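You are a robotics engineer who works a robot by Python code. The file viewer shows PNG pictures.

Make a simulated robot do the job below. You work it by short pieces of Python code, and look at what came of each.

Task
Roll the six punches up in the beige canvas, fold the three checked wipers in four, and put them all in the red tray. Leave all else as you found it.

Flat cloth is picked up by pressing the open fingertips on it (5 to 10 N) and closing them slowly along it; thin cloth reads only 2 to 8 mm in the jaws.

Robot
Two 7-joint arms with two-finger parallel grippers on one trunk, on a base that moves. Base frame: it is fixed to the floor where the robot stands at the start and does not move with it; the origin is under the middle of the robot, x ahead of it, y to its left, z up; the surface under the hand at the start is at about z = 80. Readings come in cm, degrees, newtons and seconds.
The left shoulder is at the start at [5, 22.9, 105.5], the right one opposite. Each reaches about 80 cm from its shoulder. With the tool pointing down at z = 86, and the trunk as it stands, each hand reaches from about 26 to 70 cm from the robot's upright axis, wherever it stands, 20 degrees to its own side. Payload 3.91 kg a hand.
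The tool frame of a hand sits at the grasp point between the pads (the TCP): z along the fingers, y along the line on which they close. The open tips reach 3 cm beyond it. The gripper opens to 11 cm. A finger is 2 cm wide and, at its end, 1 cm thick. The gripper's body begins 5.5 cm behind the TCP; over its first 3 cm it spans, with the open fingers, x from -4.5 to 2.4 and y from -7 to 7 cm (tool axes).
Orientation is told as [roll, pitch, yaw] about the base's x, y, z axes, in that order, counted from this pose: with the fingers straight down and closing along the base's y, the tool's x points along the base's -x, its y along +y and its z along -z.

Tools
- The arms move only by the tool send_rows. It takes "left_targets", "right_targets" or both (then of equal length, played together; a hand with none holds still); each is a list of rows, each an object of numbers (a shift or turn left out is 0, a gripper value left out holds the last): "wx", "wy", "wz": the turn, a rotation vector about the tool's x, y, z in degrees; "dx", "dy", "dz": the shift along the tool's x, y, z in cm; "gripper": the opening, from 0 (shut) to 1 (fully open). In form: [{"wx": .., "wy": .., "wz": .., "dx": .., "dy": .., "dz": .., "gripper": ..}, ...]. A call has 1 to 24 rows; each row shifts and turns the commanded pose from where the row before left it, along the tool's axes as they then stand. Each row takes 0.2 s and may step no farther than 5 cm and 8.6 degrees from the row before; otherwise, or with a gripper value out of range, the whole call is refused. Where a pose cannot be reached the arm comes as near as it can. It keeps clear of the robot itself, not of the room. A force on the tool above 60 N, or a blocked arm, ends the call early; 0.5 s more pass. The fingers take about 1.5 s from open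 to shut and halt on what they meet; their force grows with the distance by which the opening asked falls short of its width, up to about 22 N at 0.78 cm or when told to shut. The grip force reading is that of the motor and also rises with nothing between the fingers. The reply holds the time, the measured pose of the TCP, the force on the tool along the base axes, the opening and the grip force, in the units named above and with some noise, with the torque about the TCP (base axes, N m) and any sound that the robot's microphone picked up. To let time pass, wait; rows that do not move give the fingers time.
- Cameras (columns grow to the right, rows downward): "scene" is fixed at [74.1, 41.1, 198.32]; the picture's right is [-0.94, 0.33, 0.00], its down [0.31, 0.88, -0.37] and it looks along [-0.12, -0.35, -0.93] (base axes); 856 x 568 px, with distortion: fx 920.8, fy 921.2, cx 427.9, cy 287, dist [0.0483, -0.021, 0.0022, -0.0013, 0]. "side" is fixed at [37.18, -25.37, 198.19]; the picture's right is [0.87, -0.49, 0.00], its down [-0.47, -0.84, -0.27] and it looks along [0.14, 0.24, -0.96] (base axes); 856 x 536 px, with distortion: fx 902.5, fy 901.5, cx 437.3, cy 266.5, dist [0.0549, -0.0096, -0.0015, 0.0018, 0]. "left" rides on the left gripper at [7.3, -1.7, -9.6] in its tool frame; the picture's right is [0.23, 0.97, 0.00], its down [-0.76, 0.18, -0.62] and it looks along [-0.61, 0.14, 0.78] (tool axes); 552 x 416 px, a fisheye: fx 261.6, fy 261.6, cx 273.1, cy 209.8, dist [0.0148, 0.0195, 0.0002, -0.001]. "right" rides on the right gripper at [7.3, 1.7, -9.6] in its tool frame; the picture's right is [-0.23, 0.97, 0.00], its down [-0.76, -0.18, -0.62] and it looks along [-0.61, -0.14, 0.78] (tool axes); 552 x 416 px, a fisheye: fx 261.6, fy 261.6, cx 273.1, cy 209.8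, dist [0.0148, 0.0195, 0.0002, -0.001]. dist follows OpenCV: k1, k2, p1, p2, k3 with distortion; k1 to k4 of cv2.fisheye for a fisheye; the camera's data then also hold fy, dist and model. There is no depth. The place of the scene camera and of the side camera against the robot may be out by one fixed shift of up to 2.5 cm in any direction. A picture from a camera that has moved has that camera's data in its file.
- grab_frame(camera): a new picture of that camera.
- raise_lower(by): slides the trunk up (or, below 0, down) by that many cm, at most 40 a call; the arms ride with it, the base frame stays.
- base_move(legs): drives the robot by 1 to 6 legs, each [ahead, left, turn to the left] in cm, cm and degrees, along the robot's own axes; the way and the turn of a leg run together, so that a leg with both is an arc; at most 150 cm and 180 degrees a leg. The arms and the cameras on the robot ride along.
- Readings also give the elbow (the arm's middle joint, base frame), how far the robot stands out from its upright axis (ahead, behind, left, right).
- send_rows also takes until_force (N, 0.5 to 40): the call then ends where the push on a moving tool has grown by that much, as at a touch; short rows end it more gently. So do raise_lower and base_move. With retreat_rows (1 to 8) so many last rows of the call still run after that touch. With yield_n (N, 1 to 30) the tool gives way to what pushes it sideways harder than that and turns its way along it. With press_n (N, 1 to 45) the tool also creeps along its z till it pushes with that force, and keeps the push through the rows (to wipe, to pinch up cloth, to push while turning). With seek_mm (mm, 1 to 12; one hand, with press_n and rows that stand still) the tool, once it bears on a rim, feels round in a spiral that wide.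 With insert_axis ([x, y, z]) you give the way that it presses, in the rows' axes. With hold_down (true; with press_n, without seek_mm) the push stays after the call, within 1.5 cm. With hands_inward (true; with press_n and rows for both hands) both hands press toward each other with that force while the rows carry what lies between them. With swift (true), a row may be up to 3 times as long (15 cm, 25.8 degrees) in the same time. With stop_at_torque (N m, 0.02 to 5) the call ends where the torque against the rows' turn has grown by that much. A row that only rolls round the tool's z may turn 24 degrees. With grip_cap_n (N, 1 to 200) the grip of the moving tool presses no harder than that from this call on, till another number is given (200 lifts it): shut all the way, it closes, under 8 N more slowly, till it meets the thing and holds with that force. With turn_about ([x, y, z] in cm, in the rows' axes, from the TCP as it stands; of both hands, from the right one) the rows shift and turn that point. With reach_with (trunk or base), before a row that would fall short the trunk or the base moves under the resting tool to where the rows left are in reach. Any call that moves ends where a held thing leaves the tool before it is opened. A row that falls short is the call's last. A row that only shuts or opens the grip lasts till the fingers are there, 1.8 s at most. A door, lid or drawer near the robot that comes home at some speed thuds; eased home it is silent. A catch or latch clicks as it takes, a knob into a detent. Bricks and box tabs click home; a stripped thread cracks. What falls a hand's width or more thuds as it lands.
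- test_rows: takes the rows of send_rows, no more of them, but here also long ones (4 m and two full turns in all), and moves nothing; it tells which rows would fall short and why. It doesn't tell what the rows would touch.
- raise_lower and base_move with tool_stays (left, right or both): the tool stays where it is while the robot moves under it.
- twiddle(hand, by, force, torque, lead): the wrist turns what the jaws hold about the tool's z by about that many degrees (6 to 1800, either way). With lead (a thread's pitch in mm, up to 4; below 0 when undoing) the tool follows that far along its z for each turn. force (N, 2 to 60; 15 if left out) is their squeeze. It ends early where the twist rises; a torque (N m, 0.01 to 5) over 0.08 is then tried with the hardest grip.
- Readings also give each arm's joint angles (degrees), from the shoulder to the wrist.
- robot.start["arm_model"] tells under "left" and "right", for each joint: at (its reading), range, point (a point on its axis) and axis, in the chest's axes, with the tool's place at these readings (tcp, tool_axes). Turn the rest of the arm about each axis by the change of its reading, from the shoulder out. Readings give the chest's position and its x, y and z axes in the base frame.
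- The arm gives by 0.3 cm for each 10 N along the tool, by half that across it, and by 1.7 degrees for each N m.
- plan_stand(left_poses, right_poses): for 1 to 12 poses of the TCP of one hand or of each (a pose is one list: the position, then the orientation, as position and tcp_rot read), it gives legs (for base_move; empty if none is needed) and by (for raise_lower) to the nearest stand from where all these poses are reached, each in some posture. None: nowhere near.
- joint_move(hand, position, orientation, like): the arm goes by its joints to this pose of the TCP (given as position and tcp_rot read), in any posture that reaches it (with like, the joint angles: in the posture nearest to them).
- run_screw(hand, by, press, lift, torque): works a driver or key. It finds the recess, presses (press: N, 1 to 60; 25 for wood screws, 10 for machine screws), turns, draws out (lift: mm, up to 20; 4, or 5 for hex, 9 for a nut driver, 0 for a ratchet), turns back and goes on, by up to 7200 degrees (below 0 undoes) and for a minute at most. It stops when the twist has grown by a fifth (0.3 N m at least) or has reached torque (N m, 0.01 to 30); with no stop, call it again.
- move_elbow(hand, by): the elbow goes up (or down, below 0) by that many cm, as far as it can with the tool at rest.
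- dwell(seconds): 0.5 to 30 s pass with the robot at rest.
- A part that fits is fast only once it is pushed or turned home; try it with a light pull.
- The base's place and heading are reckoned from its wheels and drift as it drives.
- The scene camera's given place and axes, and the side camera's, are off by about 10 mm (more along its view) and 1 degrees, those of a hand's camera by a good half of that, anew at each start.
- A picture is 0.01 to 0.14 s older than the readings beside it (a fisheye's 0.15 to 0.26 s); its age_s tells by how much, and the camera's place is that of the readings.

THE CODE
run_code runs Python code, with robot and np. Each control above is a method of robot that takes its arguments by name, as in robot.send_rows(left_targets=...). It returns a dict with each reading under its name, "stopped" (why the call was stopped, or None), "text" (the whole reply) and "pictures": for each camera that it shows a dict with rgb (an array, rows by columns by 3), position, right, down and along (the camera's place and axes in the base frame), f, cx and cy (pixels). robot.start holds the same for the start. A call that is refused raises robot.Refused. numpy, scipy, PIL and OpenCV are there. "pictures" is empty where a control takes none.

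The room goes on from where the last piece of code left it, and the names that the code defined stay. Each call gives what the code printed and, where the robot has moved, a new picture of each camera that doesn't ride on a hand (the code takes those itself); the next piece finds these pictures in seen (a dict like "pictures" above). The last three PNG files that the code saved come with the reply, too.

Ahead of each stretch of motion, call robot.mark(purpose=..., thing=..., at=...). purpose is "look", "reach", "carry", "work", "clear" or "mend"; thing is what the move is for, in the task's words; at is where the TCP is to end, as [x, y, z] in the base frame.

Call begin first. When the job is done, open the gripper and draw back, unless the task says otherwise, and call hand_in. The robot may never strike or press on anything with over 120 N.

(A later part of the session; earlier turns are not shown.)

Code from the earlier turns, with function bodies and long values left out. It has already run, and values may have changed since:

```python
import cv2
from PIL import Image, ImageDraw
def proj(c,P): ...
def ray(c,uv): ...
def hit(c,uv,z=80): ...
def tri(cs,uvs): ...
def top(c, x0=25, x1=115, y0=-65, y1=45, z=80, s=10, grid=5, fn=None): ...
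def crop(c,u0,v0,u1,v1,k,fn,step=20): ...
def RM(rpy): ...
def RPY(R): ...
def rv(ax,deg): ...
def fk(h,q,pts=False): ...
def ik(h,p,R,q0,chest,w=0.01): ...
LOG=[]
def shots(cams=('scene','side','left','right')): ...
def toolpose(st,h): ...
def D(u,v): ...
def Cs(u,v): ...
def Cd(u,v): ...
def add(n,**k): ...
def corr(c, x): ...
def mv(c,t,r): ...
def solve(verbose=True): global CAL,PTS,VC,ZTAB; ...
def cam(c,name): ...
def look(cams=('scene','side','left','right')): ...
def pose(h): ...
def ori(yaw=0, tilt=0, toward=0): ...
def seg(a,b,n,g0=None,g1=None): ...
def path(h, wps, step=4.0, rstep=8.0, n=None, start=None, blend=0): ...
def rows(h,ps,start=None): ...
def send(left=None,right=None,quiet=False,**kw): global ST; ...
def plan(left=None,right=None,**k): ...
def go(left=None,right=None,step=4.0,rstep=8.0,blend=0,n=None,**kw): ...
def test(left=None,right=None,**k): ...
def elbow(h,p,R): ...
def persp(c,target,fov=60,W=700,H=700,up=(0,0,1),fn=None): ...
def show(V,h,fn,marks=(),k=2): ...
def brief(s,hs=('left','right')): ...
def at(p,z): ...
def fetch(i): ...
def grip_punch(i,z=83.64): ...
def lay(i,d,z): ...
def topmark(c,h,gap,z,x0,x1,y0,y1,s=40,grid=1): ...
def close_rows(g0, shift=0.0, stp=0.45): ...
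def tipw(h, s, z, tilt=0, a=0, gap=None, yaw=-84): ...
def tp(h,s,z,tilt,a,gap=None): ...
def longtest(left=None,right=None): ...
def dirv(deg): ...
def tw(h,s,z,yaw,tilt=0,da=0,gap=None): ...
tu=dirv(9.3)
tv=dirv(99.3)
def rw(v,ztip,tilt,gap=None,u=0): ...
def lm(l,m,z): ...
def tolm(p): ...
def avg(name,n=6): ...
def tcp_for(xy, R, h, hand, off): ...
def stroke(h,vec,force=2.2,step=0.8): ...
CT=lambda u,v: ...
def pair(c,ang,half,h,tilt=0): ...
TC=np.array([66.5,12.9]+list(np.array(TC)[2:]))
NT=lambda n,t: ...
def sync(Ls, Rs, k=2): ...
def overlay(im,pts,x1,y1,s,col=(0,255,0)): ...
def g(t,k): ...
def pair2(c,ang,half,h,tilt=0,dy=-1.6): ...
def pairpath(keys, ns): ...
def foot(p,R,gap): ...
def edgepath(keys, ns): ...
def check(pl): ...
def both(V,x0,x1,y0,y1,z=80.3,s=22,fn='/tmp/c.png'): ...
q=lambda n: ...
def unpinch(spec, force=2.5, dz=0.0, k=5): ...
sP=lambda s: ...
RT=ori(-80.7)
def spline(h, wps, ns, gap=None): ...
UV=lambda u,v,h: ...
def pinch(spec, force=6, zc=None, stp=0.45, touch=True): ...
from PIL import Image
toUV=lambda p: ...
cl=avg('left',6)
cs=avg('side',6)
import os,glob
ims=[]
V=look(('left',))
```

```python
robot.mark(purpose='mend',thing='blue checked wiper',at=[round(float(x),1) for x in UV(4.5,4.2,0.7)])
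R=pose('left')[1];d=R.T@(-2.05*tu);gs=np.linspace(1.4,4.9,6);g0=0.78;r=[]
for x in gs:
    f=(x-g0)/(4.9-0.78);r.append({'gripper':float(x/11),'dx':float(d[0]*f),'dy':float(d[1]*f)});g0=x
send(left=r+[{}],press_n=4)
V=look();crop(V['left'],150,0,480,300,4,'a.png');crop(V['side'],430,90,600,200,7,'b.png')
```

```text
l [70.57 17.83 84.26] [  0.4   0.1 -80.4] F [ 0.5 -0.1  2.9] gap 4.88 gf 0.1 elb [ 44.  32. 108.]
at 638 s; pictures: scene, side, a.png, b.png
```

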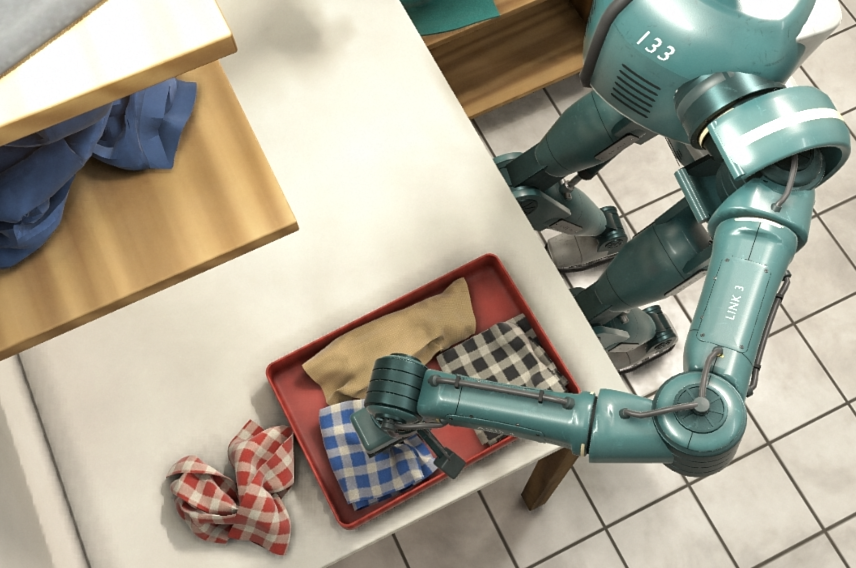

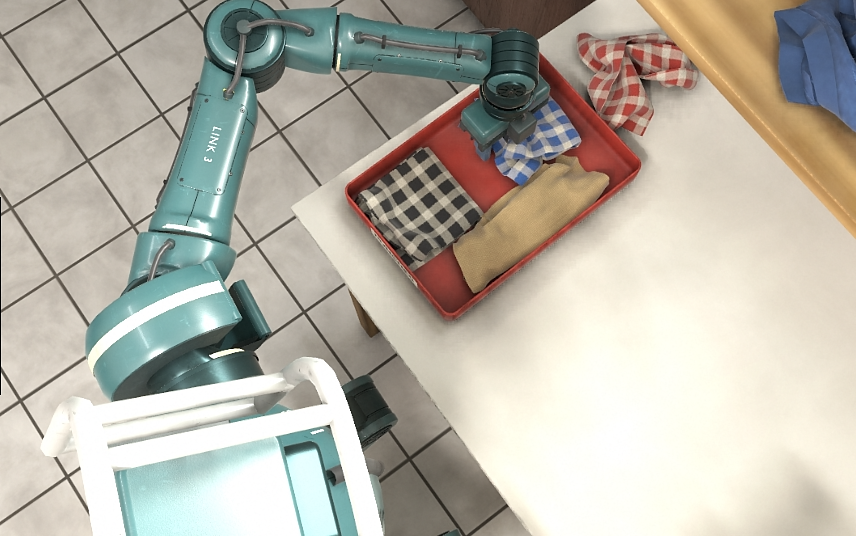

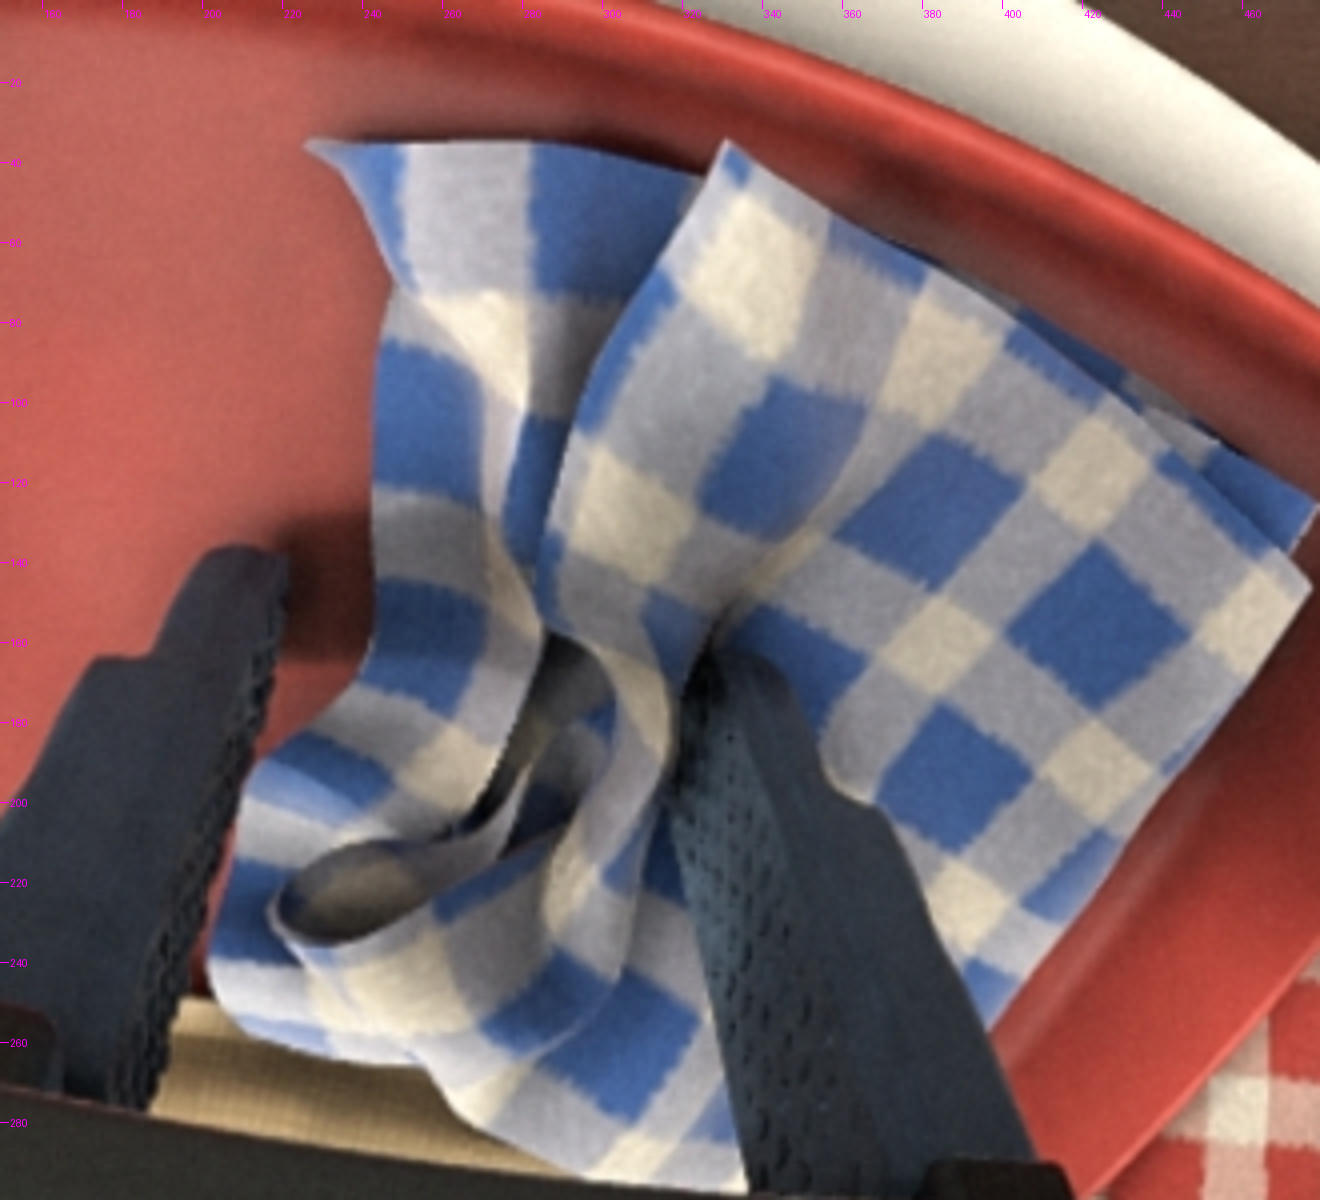

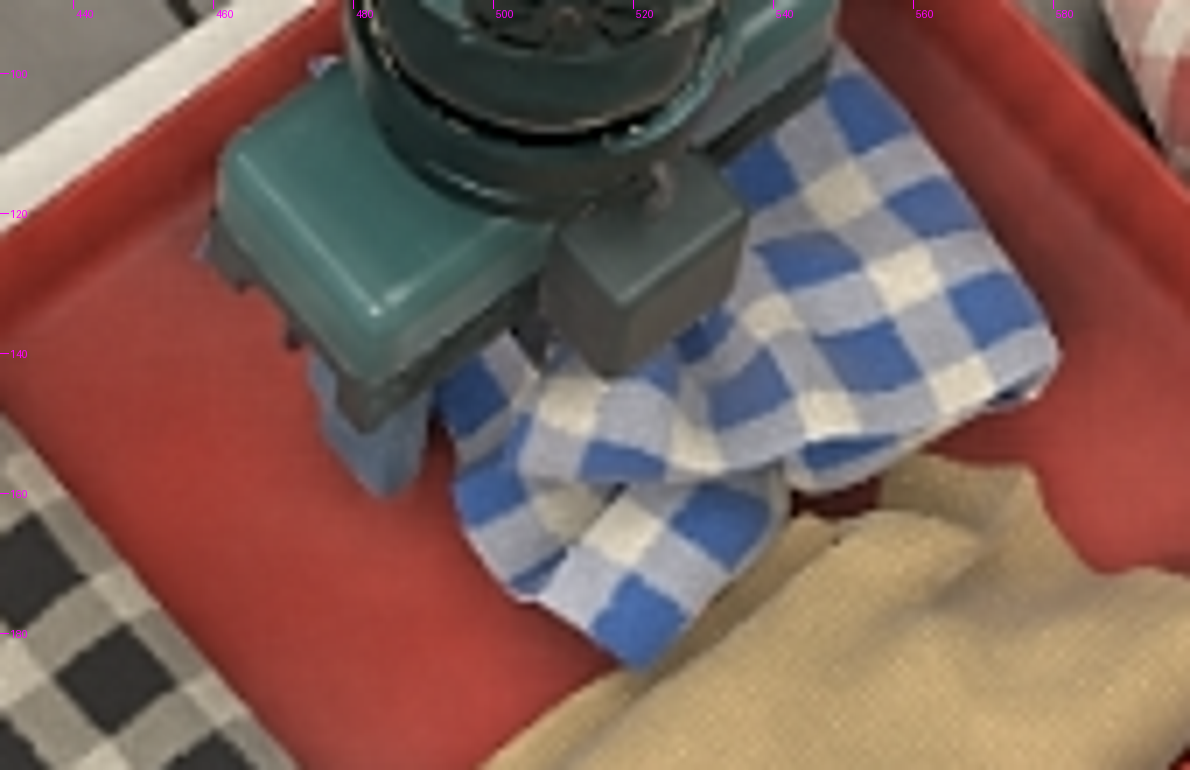

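```python
cl=avg('left',6);cs=avg('side',6);cc=avg('scene',4)
for nm,a,b in(('top corner',(330.5,34.5),(476,98)),('bottom corner',(226,35.5),(457,126)),('tube',(218,226),(504.5,157))):
    p,e=tri([cl,cs],[a,b]);print(nm,toUV(p),round(p[2],1),np.round(e,2))
for z in(81.5,82.3,83.0):
    print(z,[tuple(toUV(p)) for p in hit(cl,[(284,160),(278,180),(268,202),(280,195),(292,180),(302,180),(301,165),(288,208),(319,190),(242,150),(232,178)],z)])
def topUV(c,u0,u1,v0,v1,z,s):
    us=u0+(np.arange(int((u1-u0)*s))+.5)/s;vs=v1-(np.arange(int((v1-v0)*s))+.5)/s
    U,W=np.meshgrid(us,vs);P=TC[None,None,:]+U[...,None]*tu+W[...,None]*tv;P[...,2]=z
    uv=proj(c,P).astype(np.float32);im=Image.fromarray(cv2.remap(c['rgb'],uv[...,0],uv[...,1],cv2.INTER_CUBIC));d=ImageDraw.Draw(im)
    for u in range(int(np.ceil(u0)),int(u1)+1):
        x=(u-u0)*s;d.line([(x,0),(x,8 if u%2 else im.size[1])],fill=(0,255,255),width=1);d.text((x+2,8),str(u),fill=(255,0,255))
    for v in range(int(np.ceil(v0)),int(v1)+1):
        y=(v1-v)*s;d.line([(0,y),(8 if v%2 else im.size[0],y)],fill=(0,255,255),width=1);d.text((8,y+2),str(v),fill=(255,0,255))
    return np.array(im)
Image.fromarray(np.hstack([topUV(cl,0,16,-4,11,82.3,55),topUV(cs,0,16,-4,11,82.3,55)])).save('a.png')
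```

```text
top corner [ 5.4 10.3] 83.7 [0.22 0.22]
bottom corner [1.7 9.5] 81.0 [0.01 0.01]
tube [3.  1.2] 83.0 [0.21 0.21]
81.5 [(np.float64(5.3), np.float64(4.7)), (np.float64(5.3), np.float64(3.6)), (np.float64(5.1), np.float64(2.2)), (np.float64(5.6), np.float64(2.7)), (np.float64(5.9), np.float64(3.7)), (np.float64(6.4), np.float64(3.8)), (np.float64(6.1), np.float64(4.6)), (np.float64(6.2), np.float64(2.0)), (np.float64(7.4), np.float64(3.5)), (np.float64(3.3), np.float64(4.8)), (np.float64(3.1), np.float64(3.2))]
82.3 [(np.float64(5.1), np.float64(5.1)), (np.float64(5.1), np.float64(4.0)), (np.float64(5.0), np.float64(2.7)), (np.float64(5.4), np.float64(3.3)), (np.float64(5.7), np.float64(4.2)), (np.float64(6.2), np.float64(4.3)), (np.float64(5.9), np.float64(5.0)), (np.float64(6.0), np.float64(2.6)), (np.float64(7.1), np.float64(4.0)), (np.float64(3.3), np.float64(5.1)), (np.float64(3.1), np.float64(3.7))]
83.0 [(np.float64(5.0), np.float64(5.4)), (np.float64(5.0), np.float64(4.5)), (np.float64(4.8), np.float64(3.3)), (np.float64(5.3), np.float64(3.7)), (np.float64(5.6), np.float64(4.6)), (np.float64(6.0), np.float64(4.7)), (np.float64(5.7), np.float64(5.4)), (np.float64(5.8), np.float64(3.1)), (np.float64(6.8), np.float64(4.4)), (np.float64(3.3), np.float64(5.5)), (np.float64(3.1), np.float64(4.1))]
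at 638 s; pictures: a.png
```

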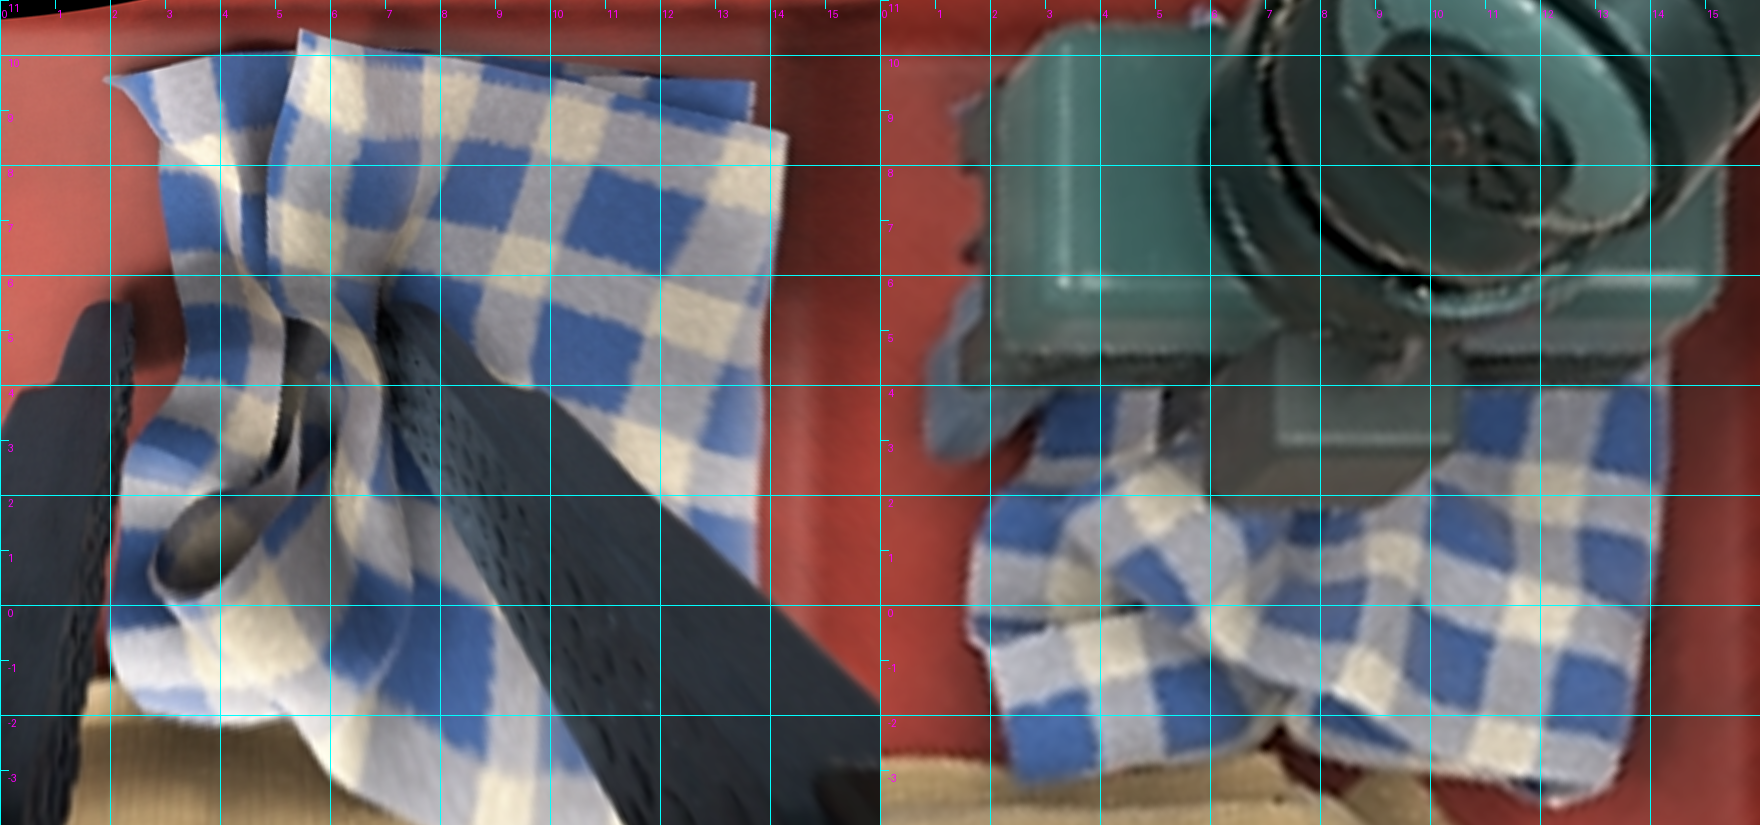

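```python
robot.mark(purpose='mend',thing='blue checked wiper',at=[round(float(x),1) for x in UV(6.2,3.9,0.9)])
z0=83.6
ps=[(UV(4.7,4.15,1.6),RT,None),(UV(4.75,4.05,2.5),RT,None),(UV(5.2,3.95,2.7),RT,3.8),(UV(5.7,3.9,2.7),RT,2.8),(UV(6.15,3.9,2.7),RT,1.9),(UV(6.15,3.9,2.6),RT,1.9),(UV(6.15,3.9,2.4),RT,1.9)]
send(left=rows('left',ps))
V=look(('left',));crop(V['left'],170,60,400,290,5,'a.png')
```

```text
l [71.87 17.76 85.84] [ -0.2   0.  -80.7] F [-0.1 -0.6  0.4] gap 1.92 gf 0.0 elb [ 45.  31. 108.]
at 640 s; pictures: scene, side, a.png
```

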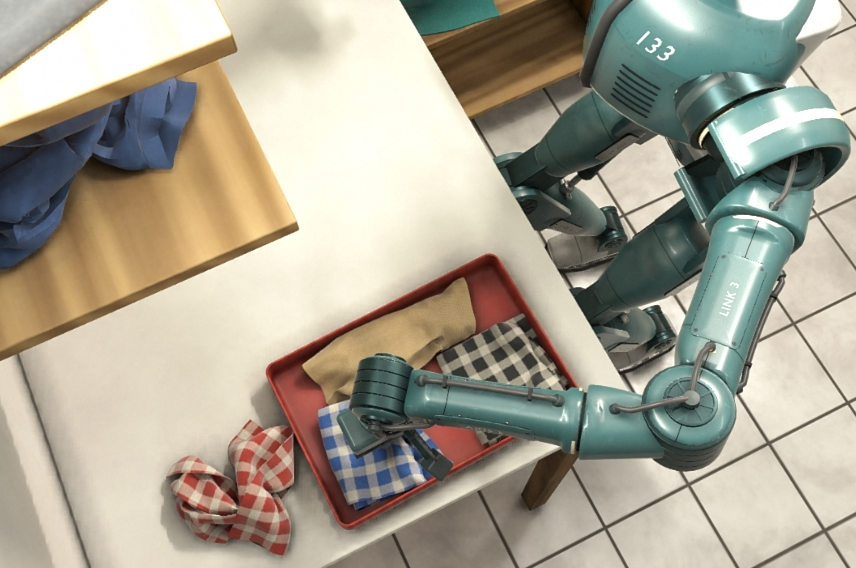

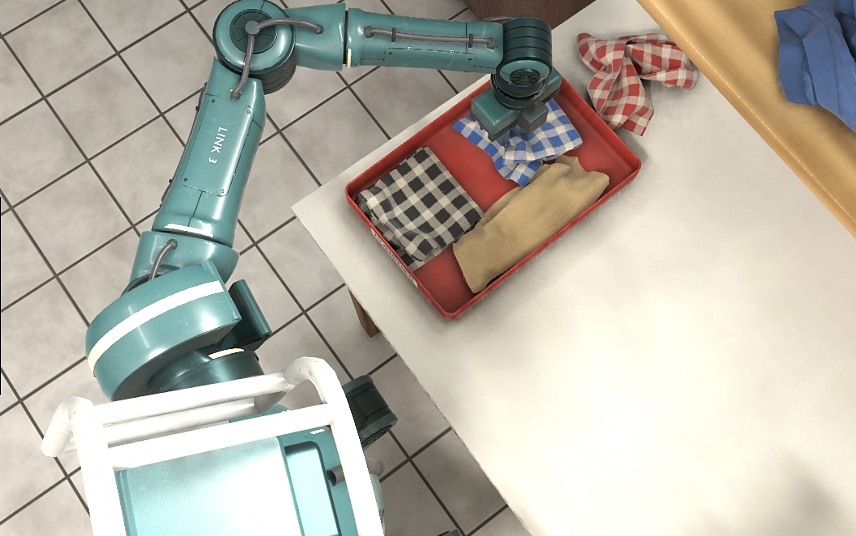

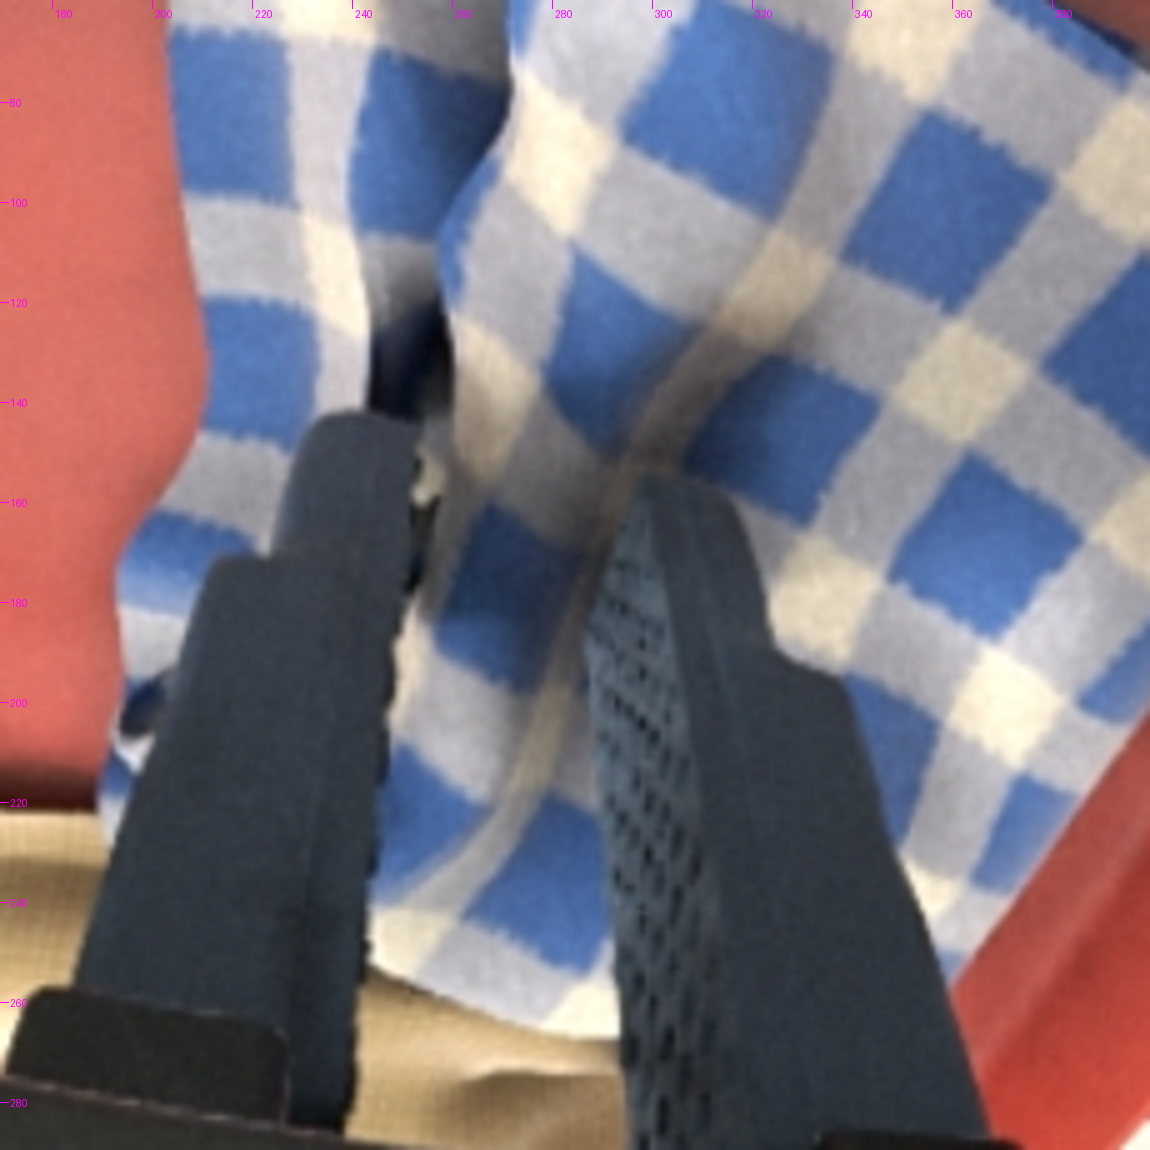

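```python
go(left=[(UV(5.95,3.9,1.75),RT),(UV(5.95,3.9,0.95),RT)],step=0.5,until_force=3)
V=look(('left',));crop(V['left'],170,60,400,290,5,'a.png')
R=pose('left')[1];d=R.T@(0.55*tu)
send(left=[{'gripper':1.3/11,'dx':d[0]*.4,'dy':d[1]*.4},{'gripper':0.0,'dx':d[0]*.3,'dy':d[1]*.3},{'dx':d[0]*.3,'dy':d[1]*.3},{},{},{}])
V=look(('left',));crop(V['left'],170,0,480,300,4,'b.png')
```

```text
l [71.77 17.64 84.59] [ -0.2   0.  -80.7] F [-0.4 -0.2  1.6] gap 1.92 gf 0.6 elb [ 45.  31. 108.]
  l [72.29 17.73 84.81] [ -0.1  -0.1 -80.7] F [-0.4 -0.2  4.6] gap 0.44 gf 13.6 elb [ 45.  31. 108.]
at 642 s; pictures: scene, side, a.png, b.png
```

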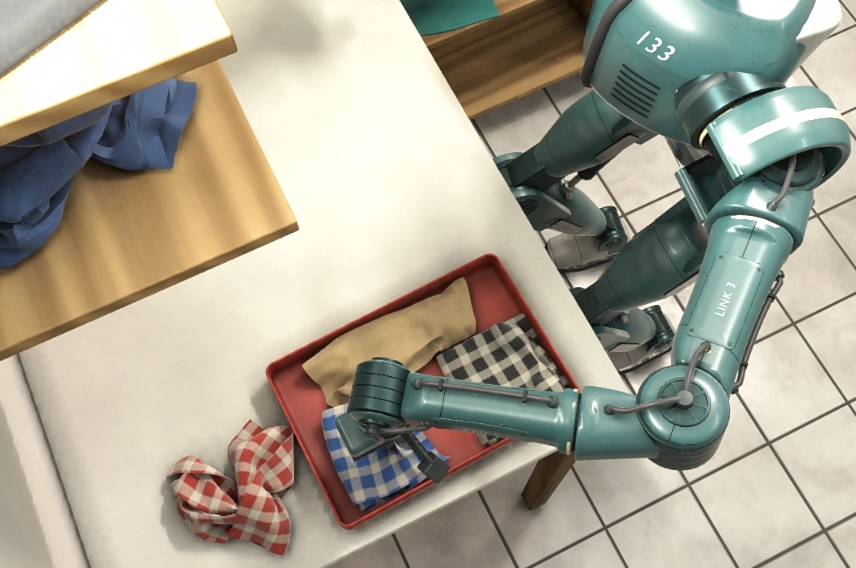

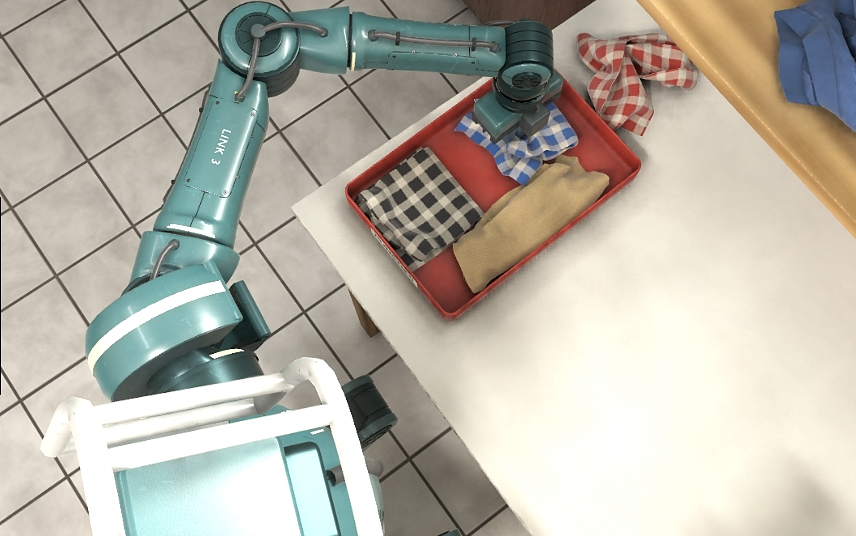

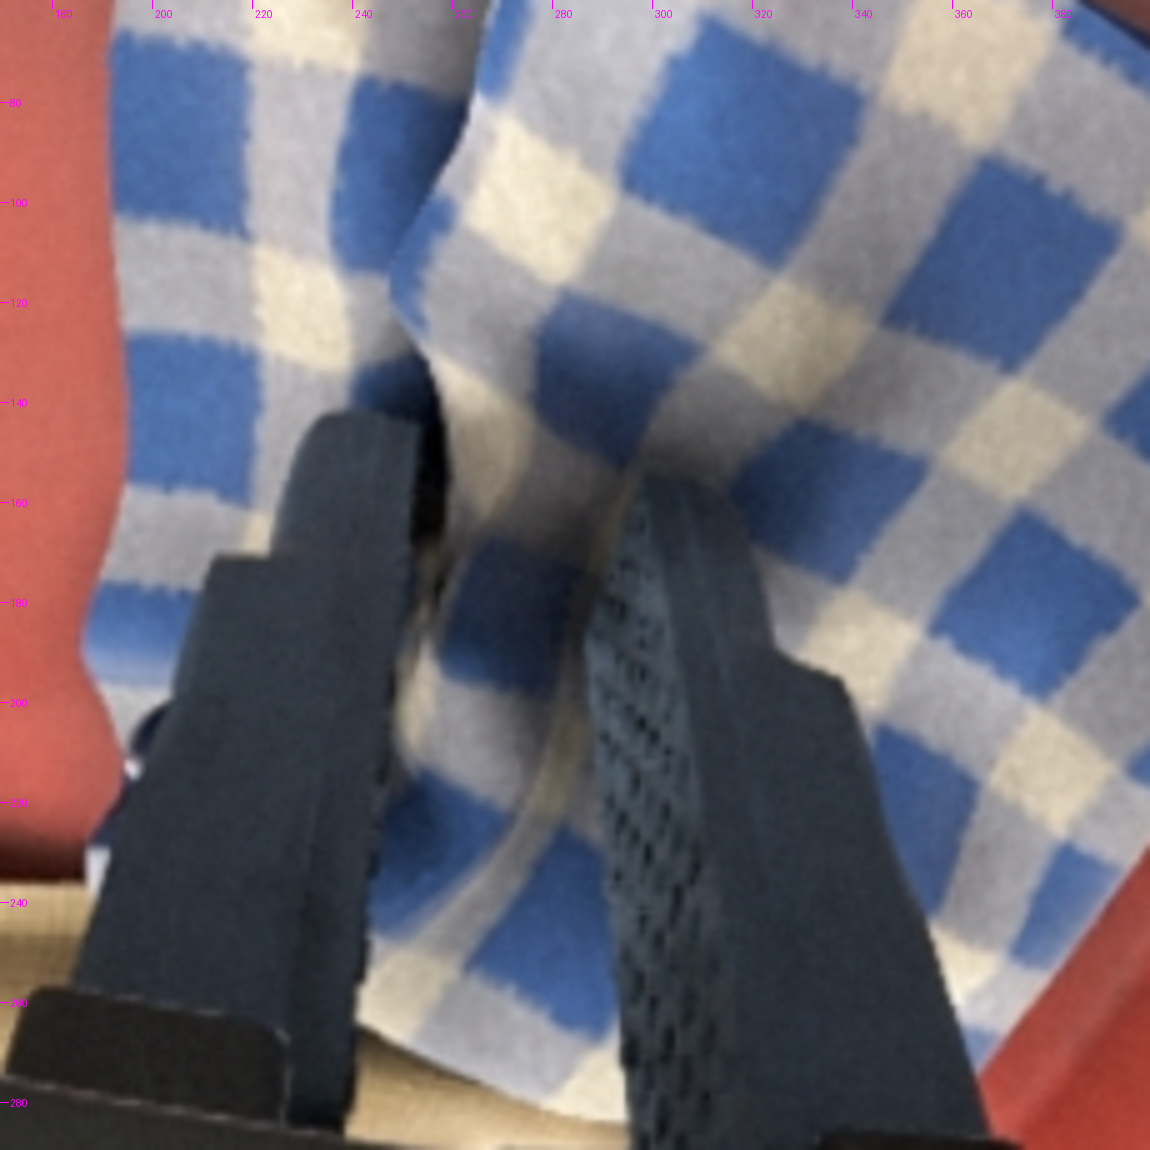

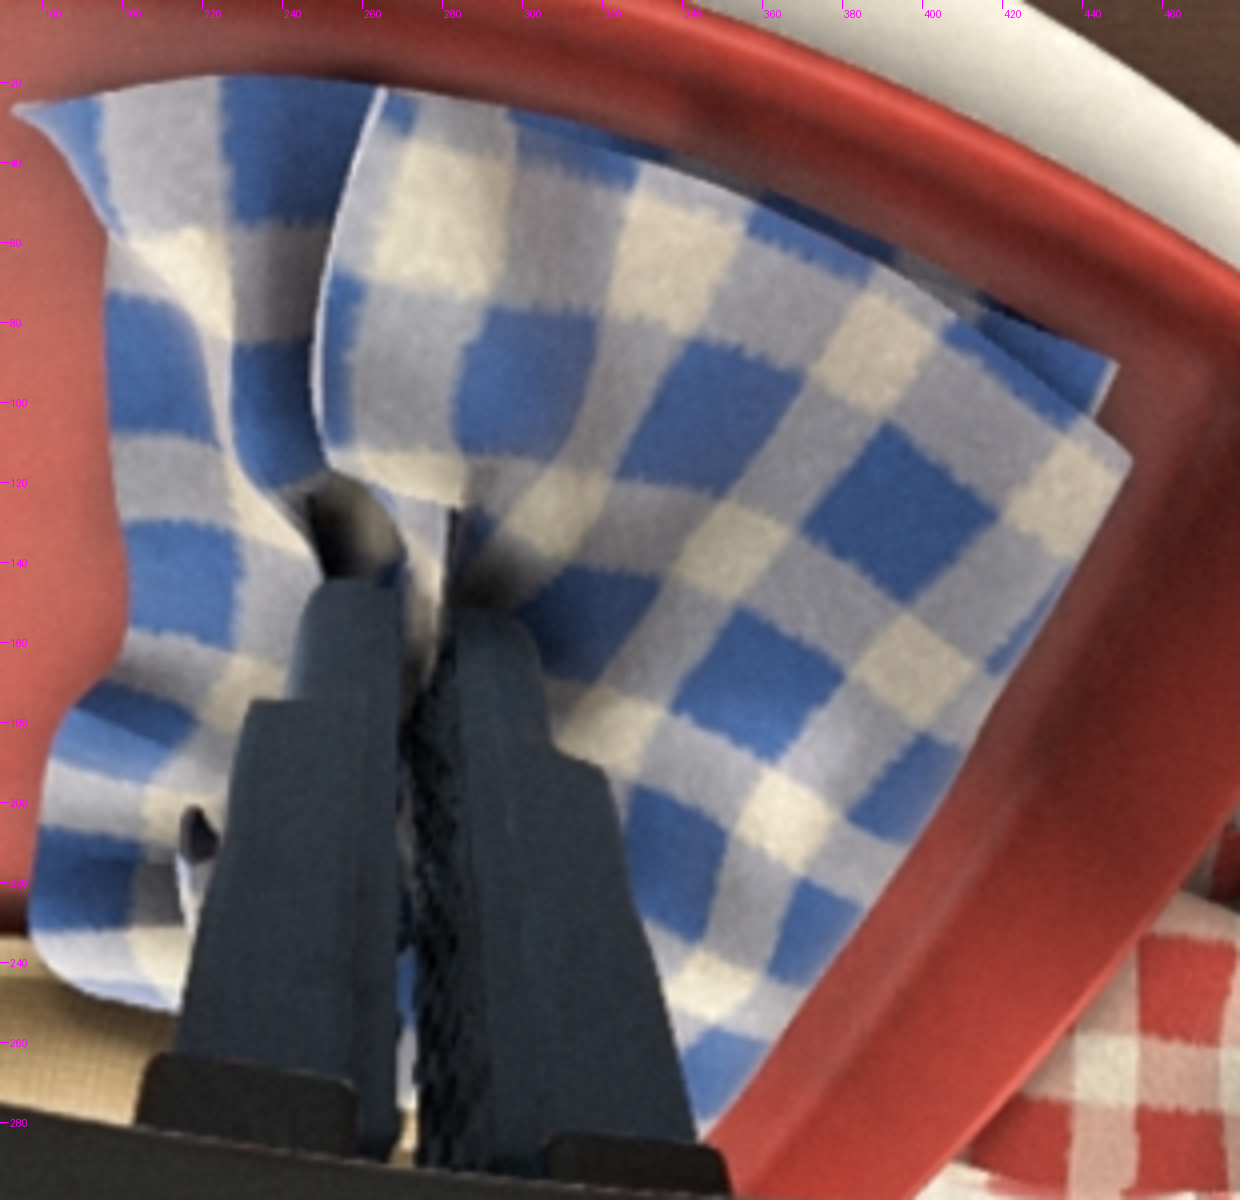

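```python
robot.mark(purpose='mend',thing='blue checked wiper',at=[round(float(x),1) for x in UV(4.5,4.0,23.5)])
go(left=[(UV(7.6,3.9,6.5),RT)],step=1.4)
V=look();show(V,'left','b.png');crop(V['side'],430,60,610,200,7,'a.png')
```

```text
l [73.4  18.   89.86] [  0.    0.3 -81.1] F [-0.2 -0.2 -0.1] gap 0.37 gf 21.5 elb [ 46.  30. 110.]
at 644 s; pictures: scene, side, b.png, a.png
```

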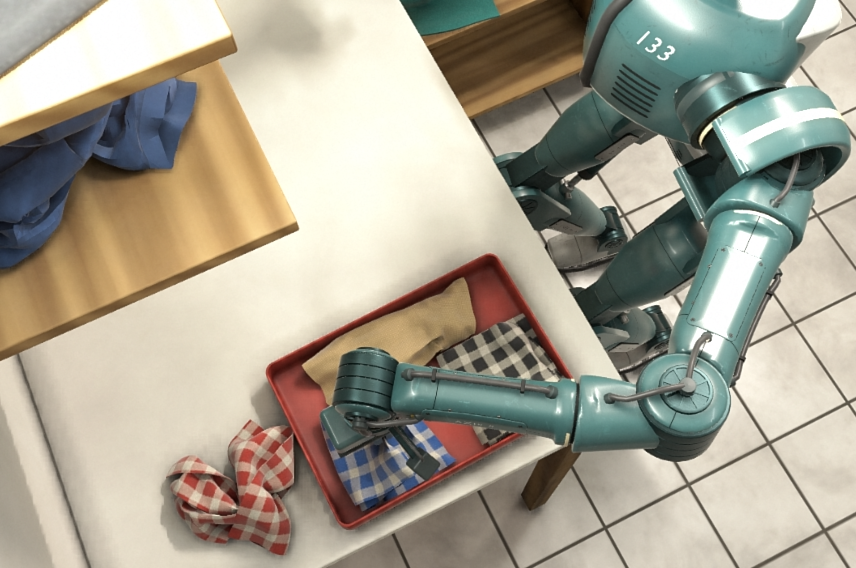

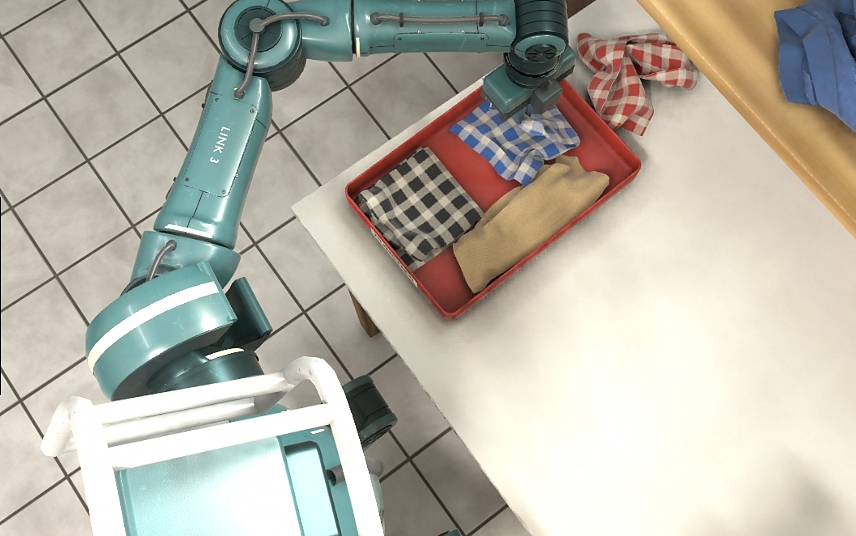

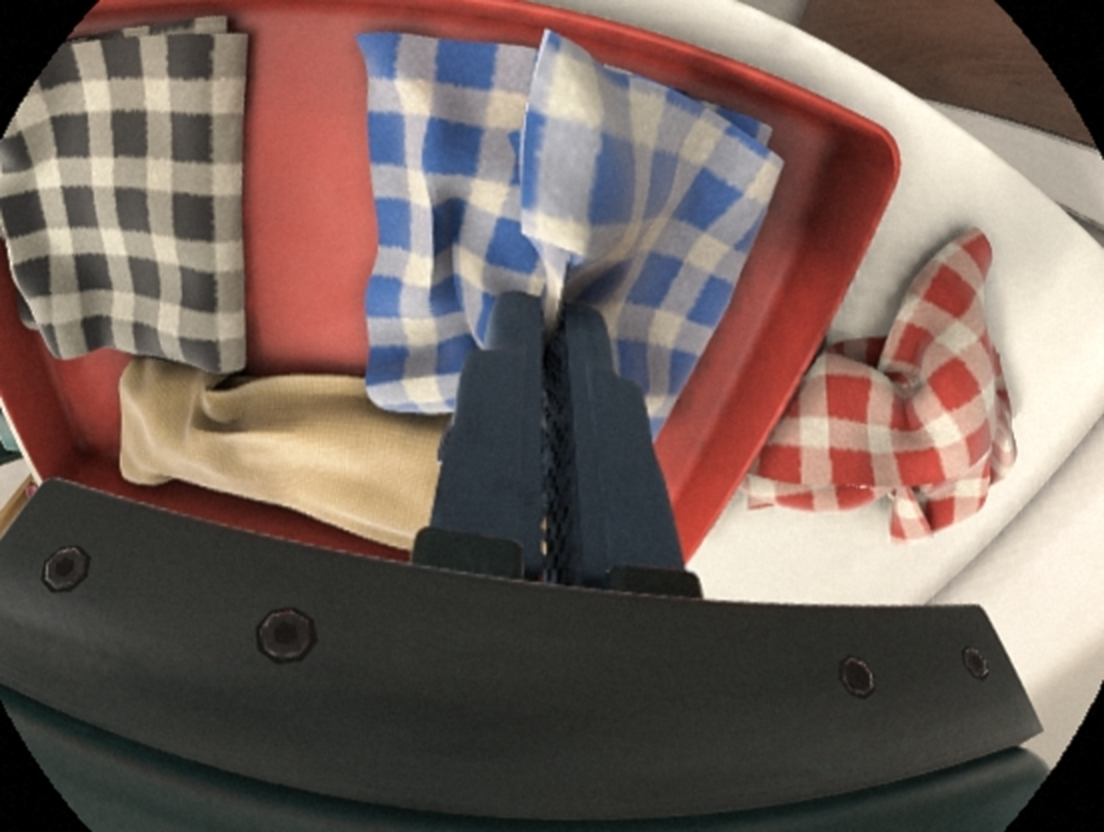

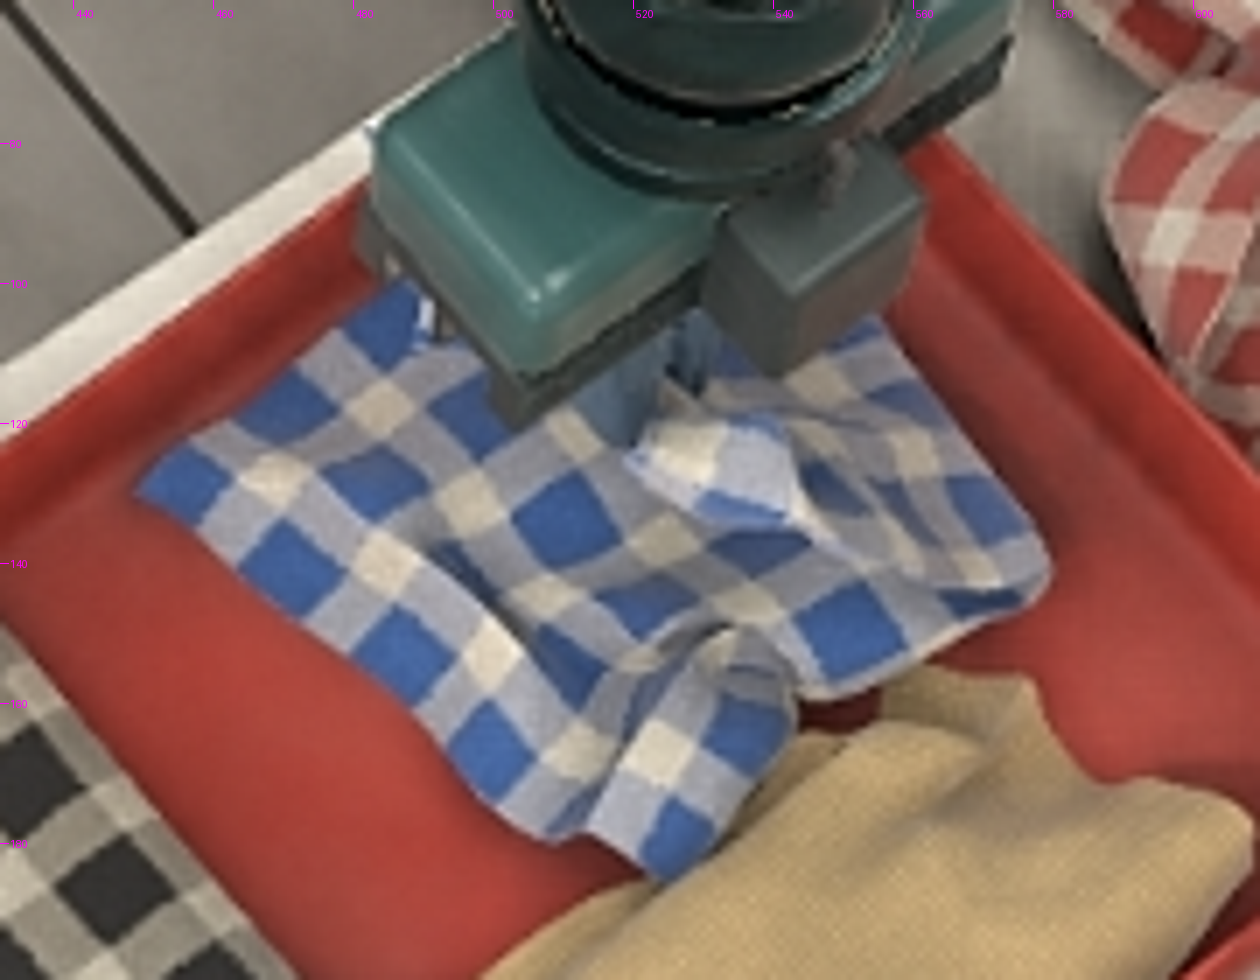

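```python
r=spline('left',[(UV(8.0,4.0,14),RT),(UV(5.5,4.0,21),RT),(UV(4.3,4.0,24.6),RT)],[4,4,4])
if check({'left':r}):
    send(left=r)
    V=look();show(V,'left','b.png');crop(V['scene'],300,300,520,520,5,'a.png');crop(V['side'],420,30,640,250,5,'c.png')
```

```text
every row is in reach
  l [ 70.04  17.57 108.17] [  0.1   0.1 -80.6] F [-0.1 -0.3  0.1] gap 0.37 gf 21.7 elb [ 44.  29. 117.]
at 648 s; pictures: scene, side, b.png, a.png, c.png
```

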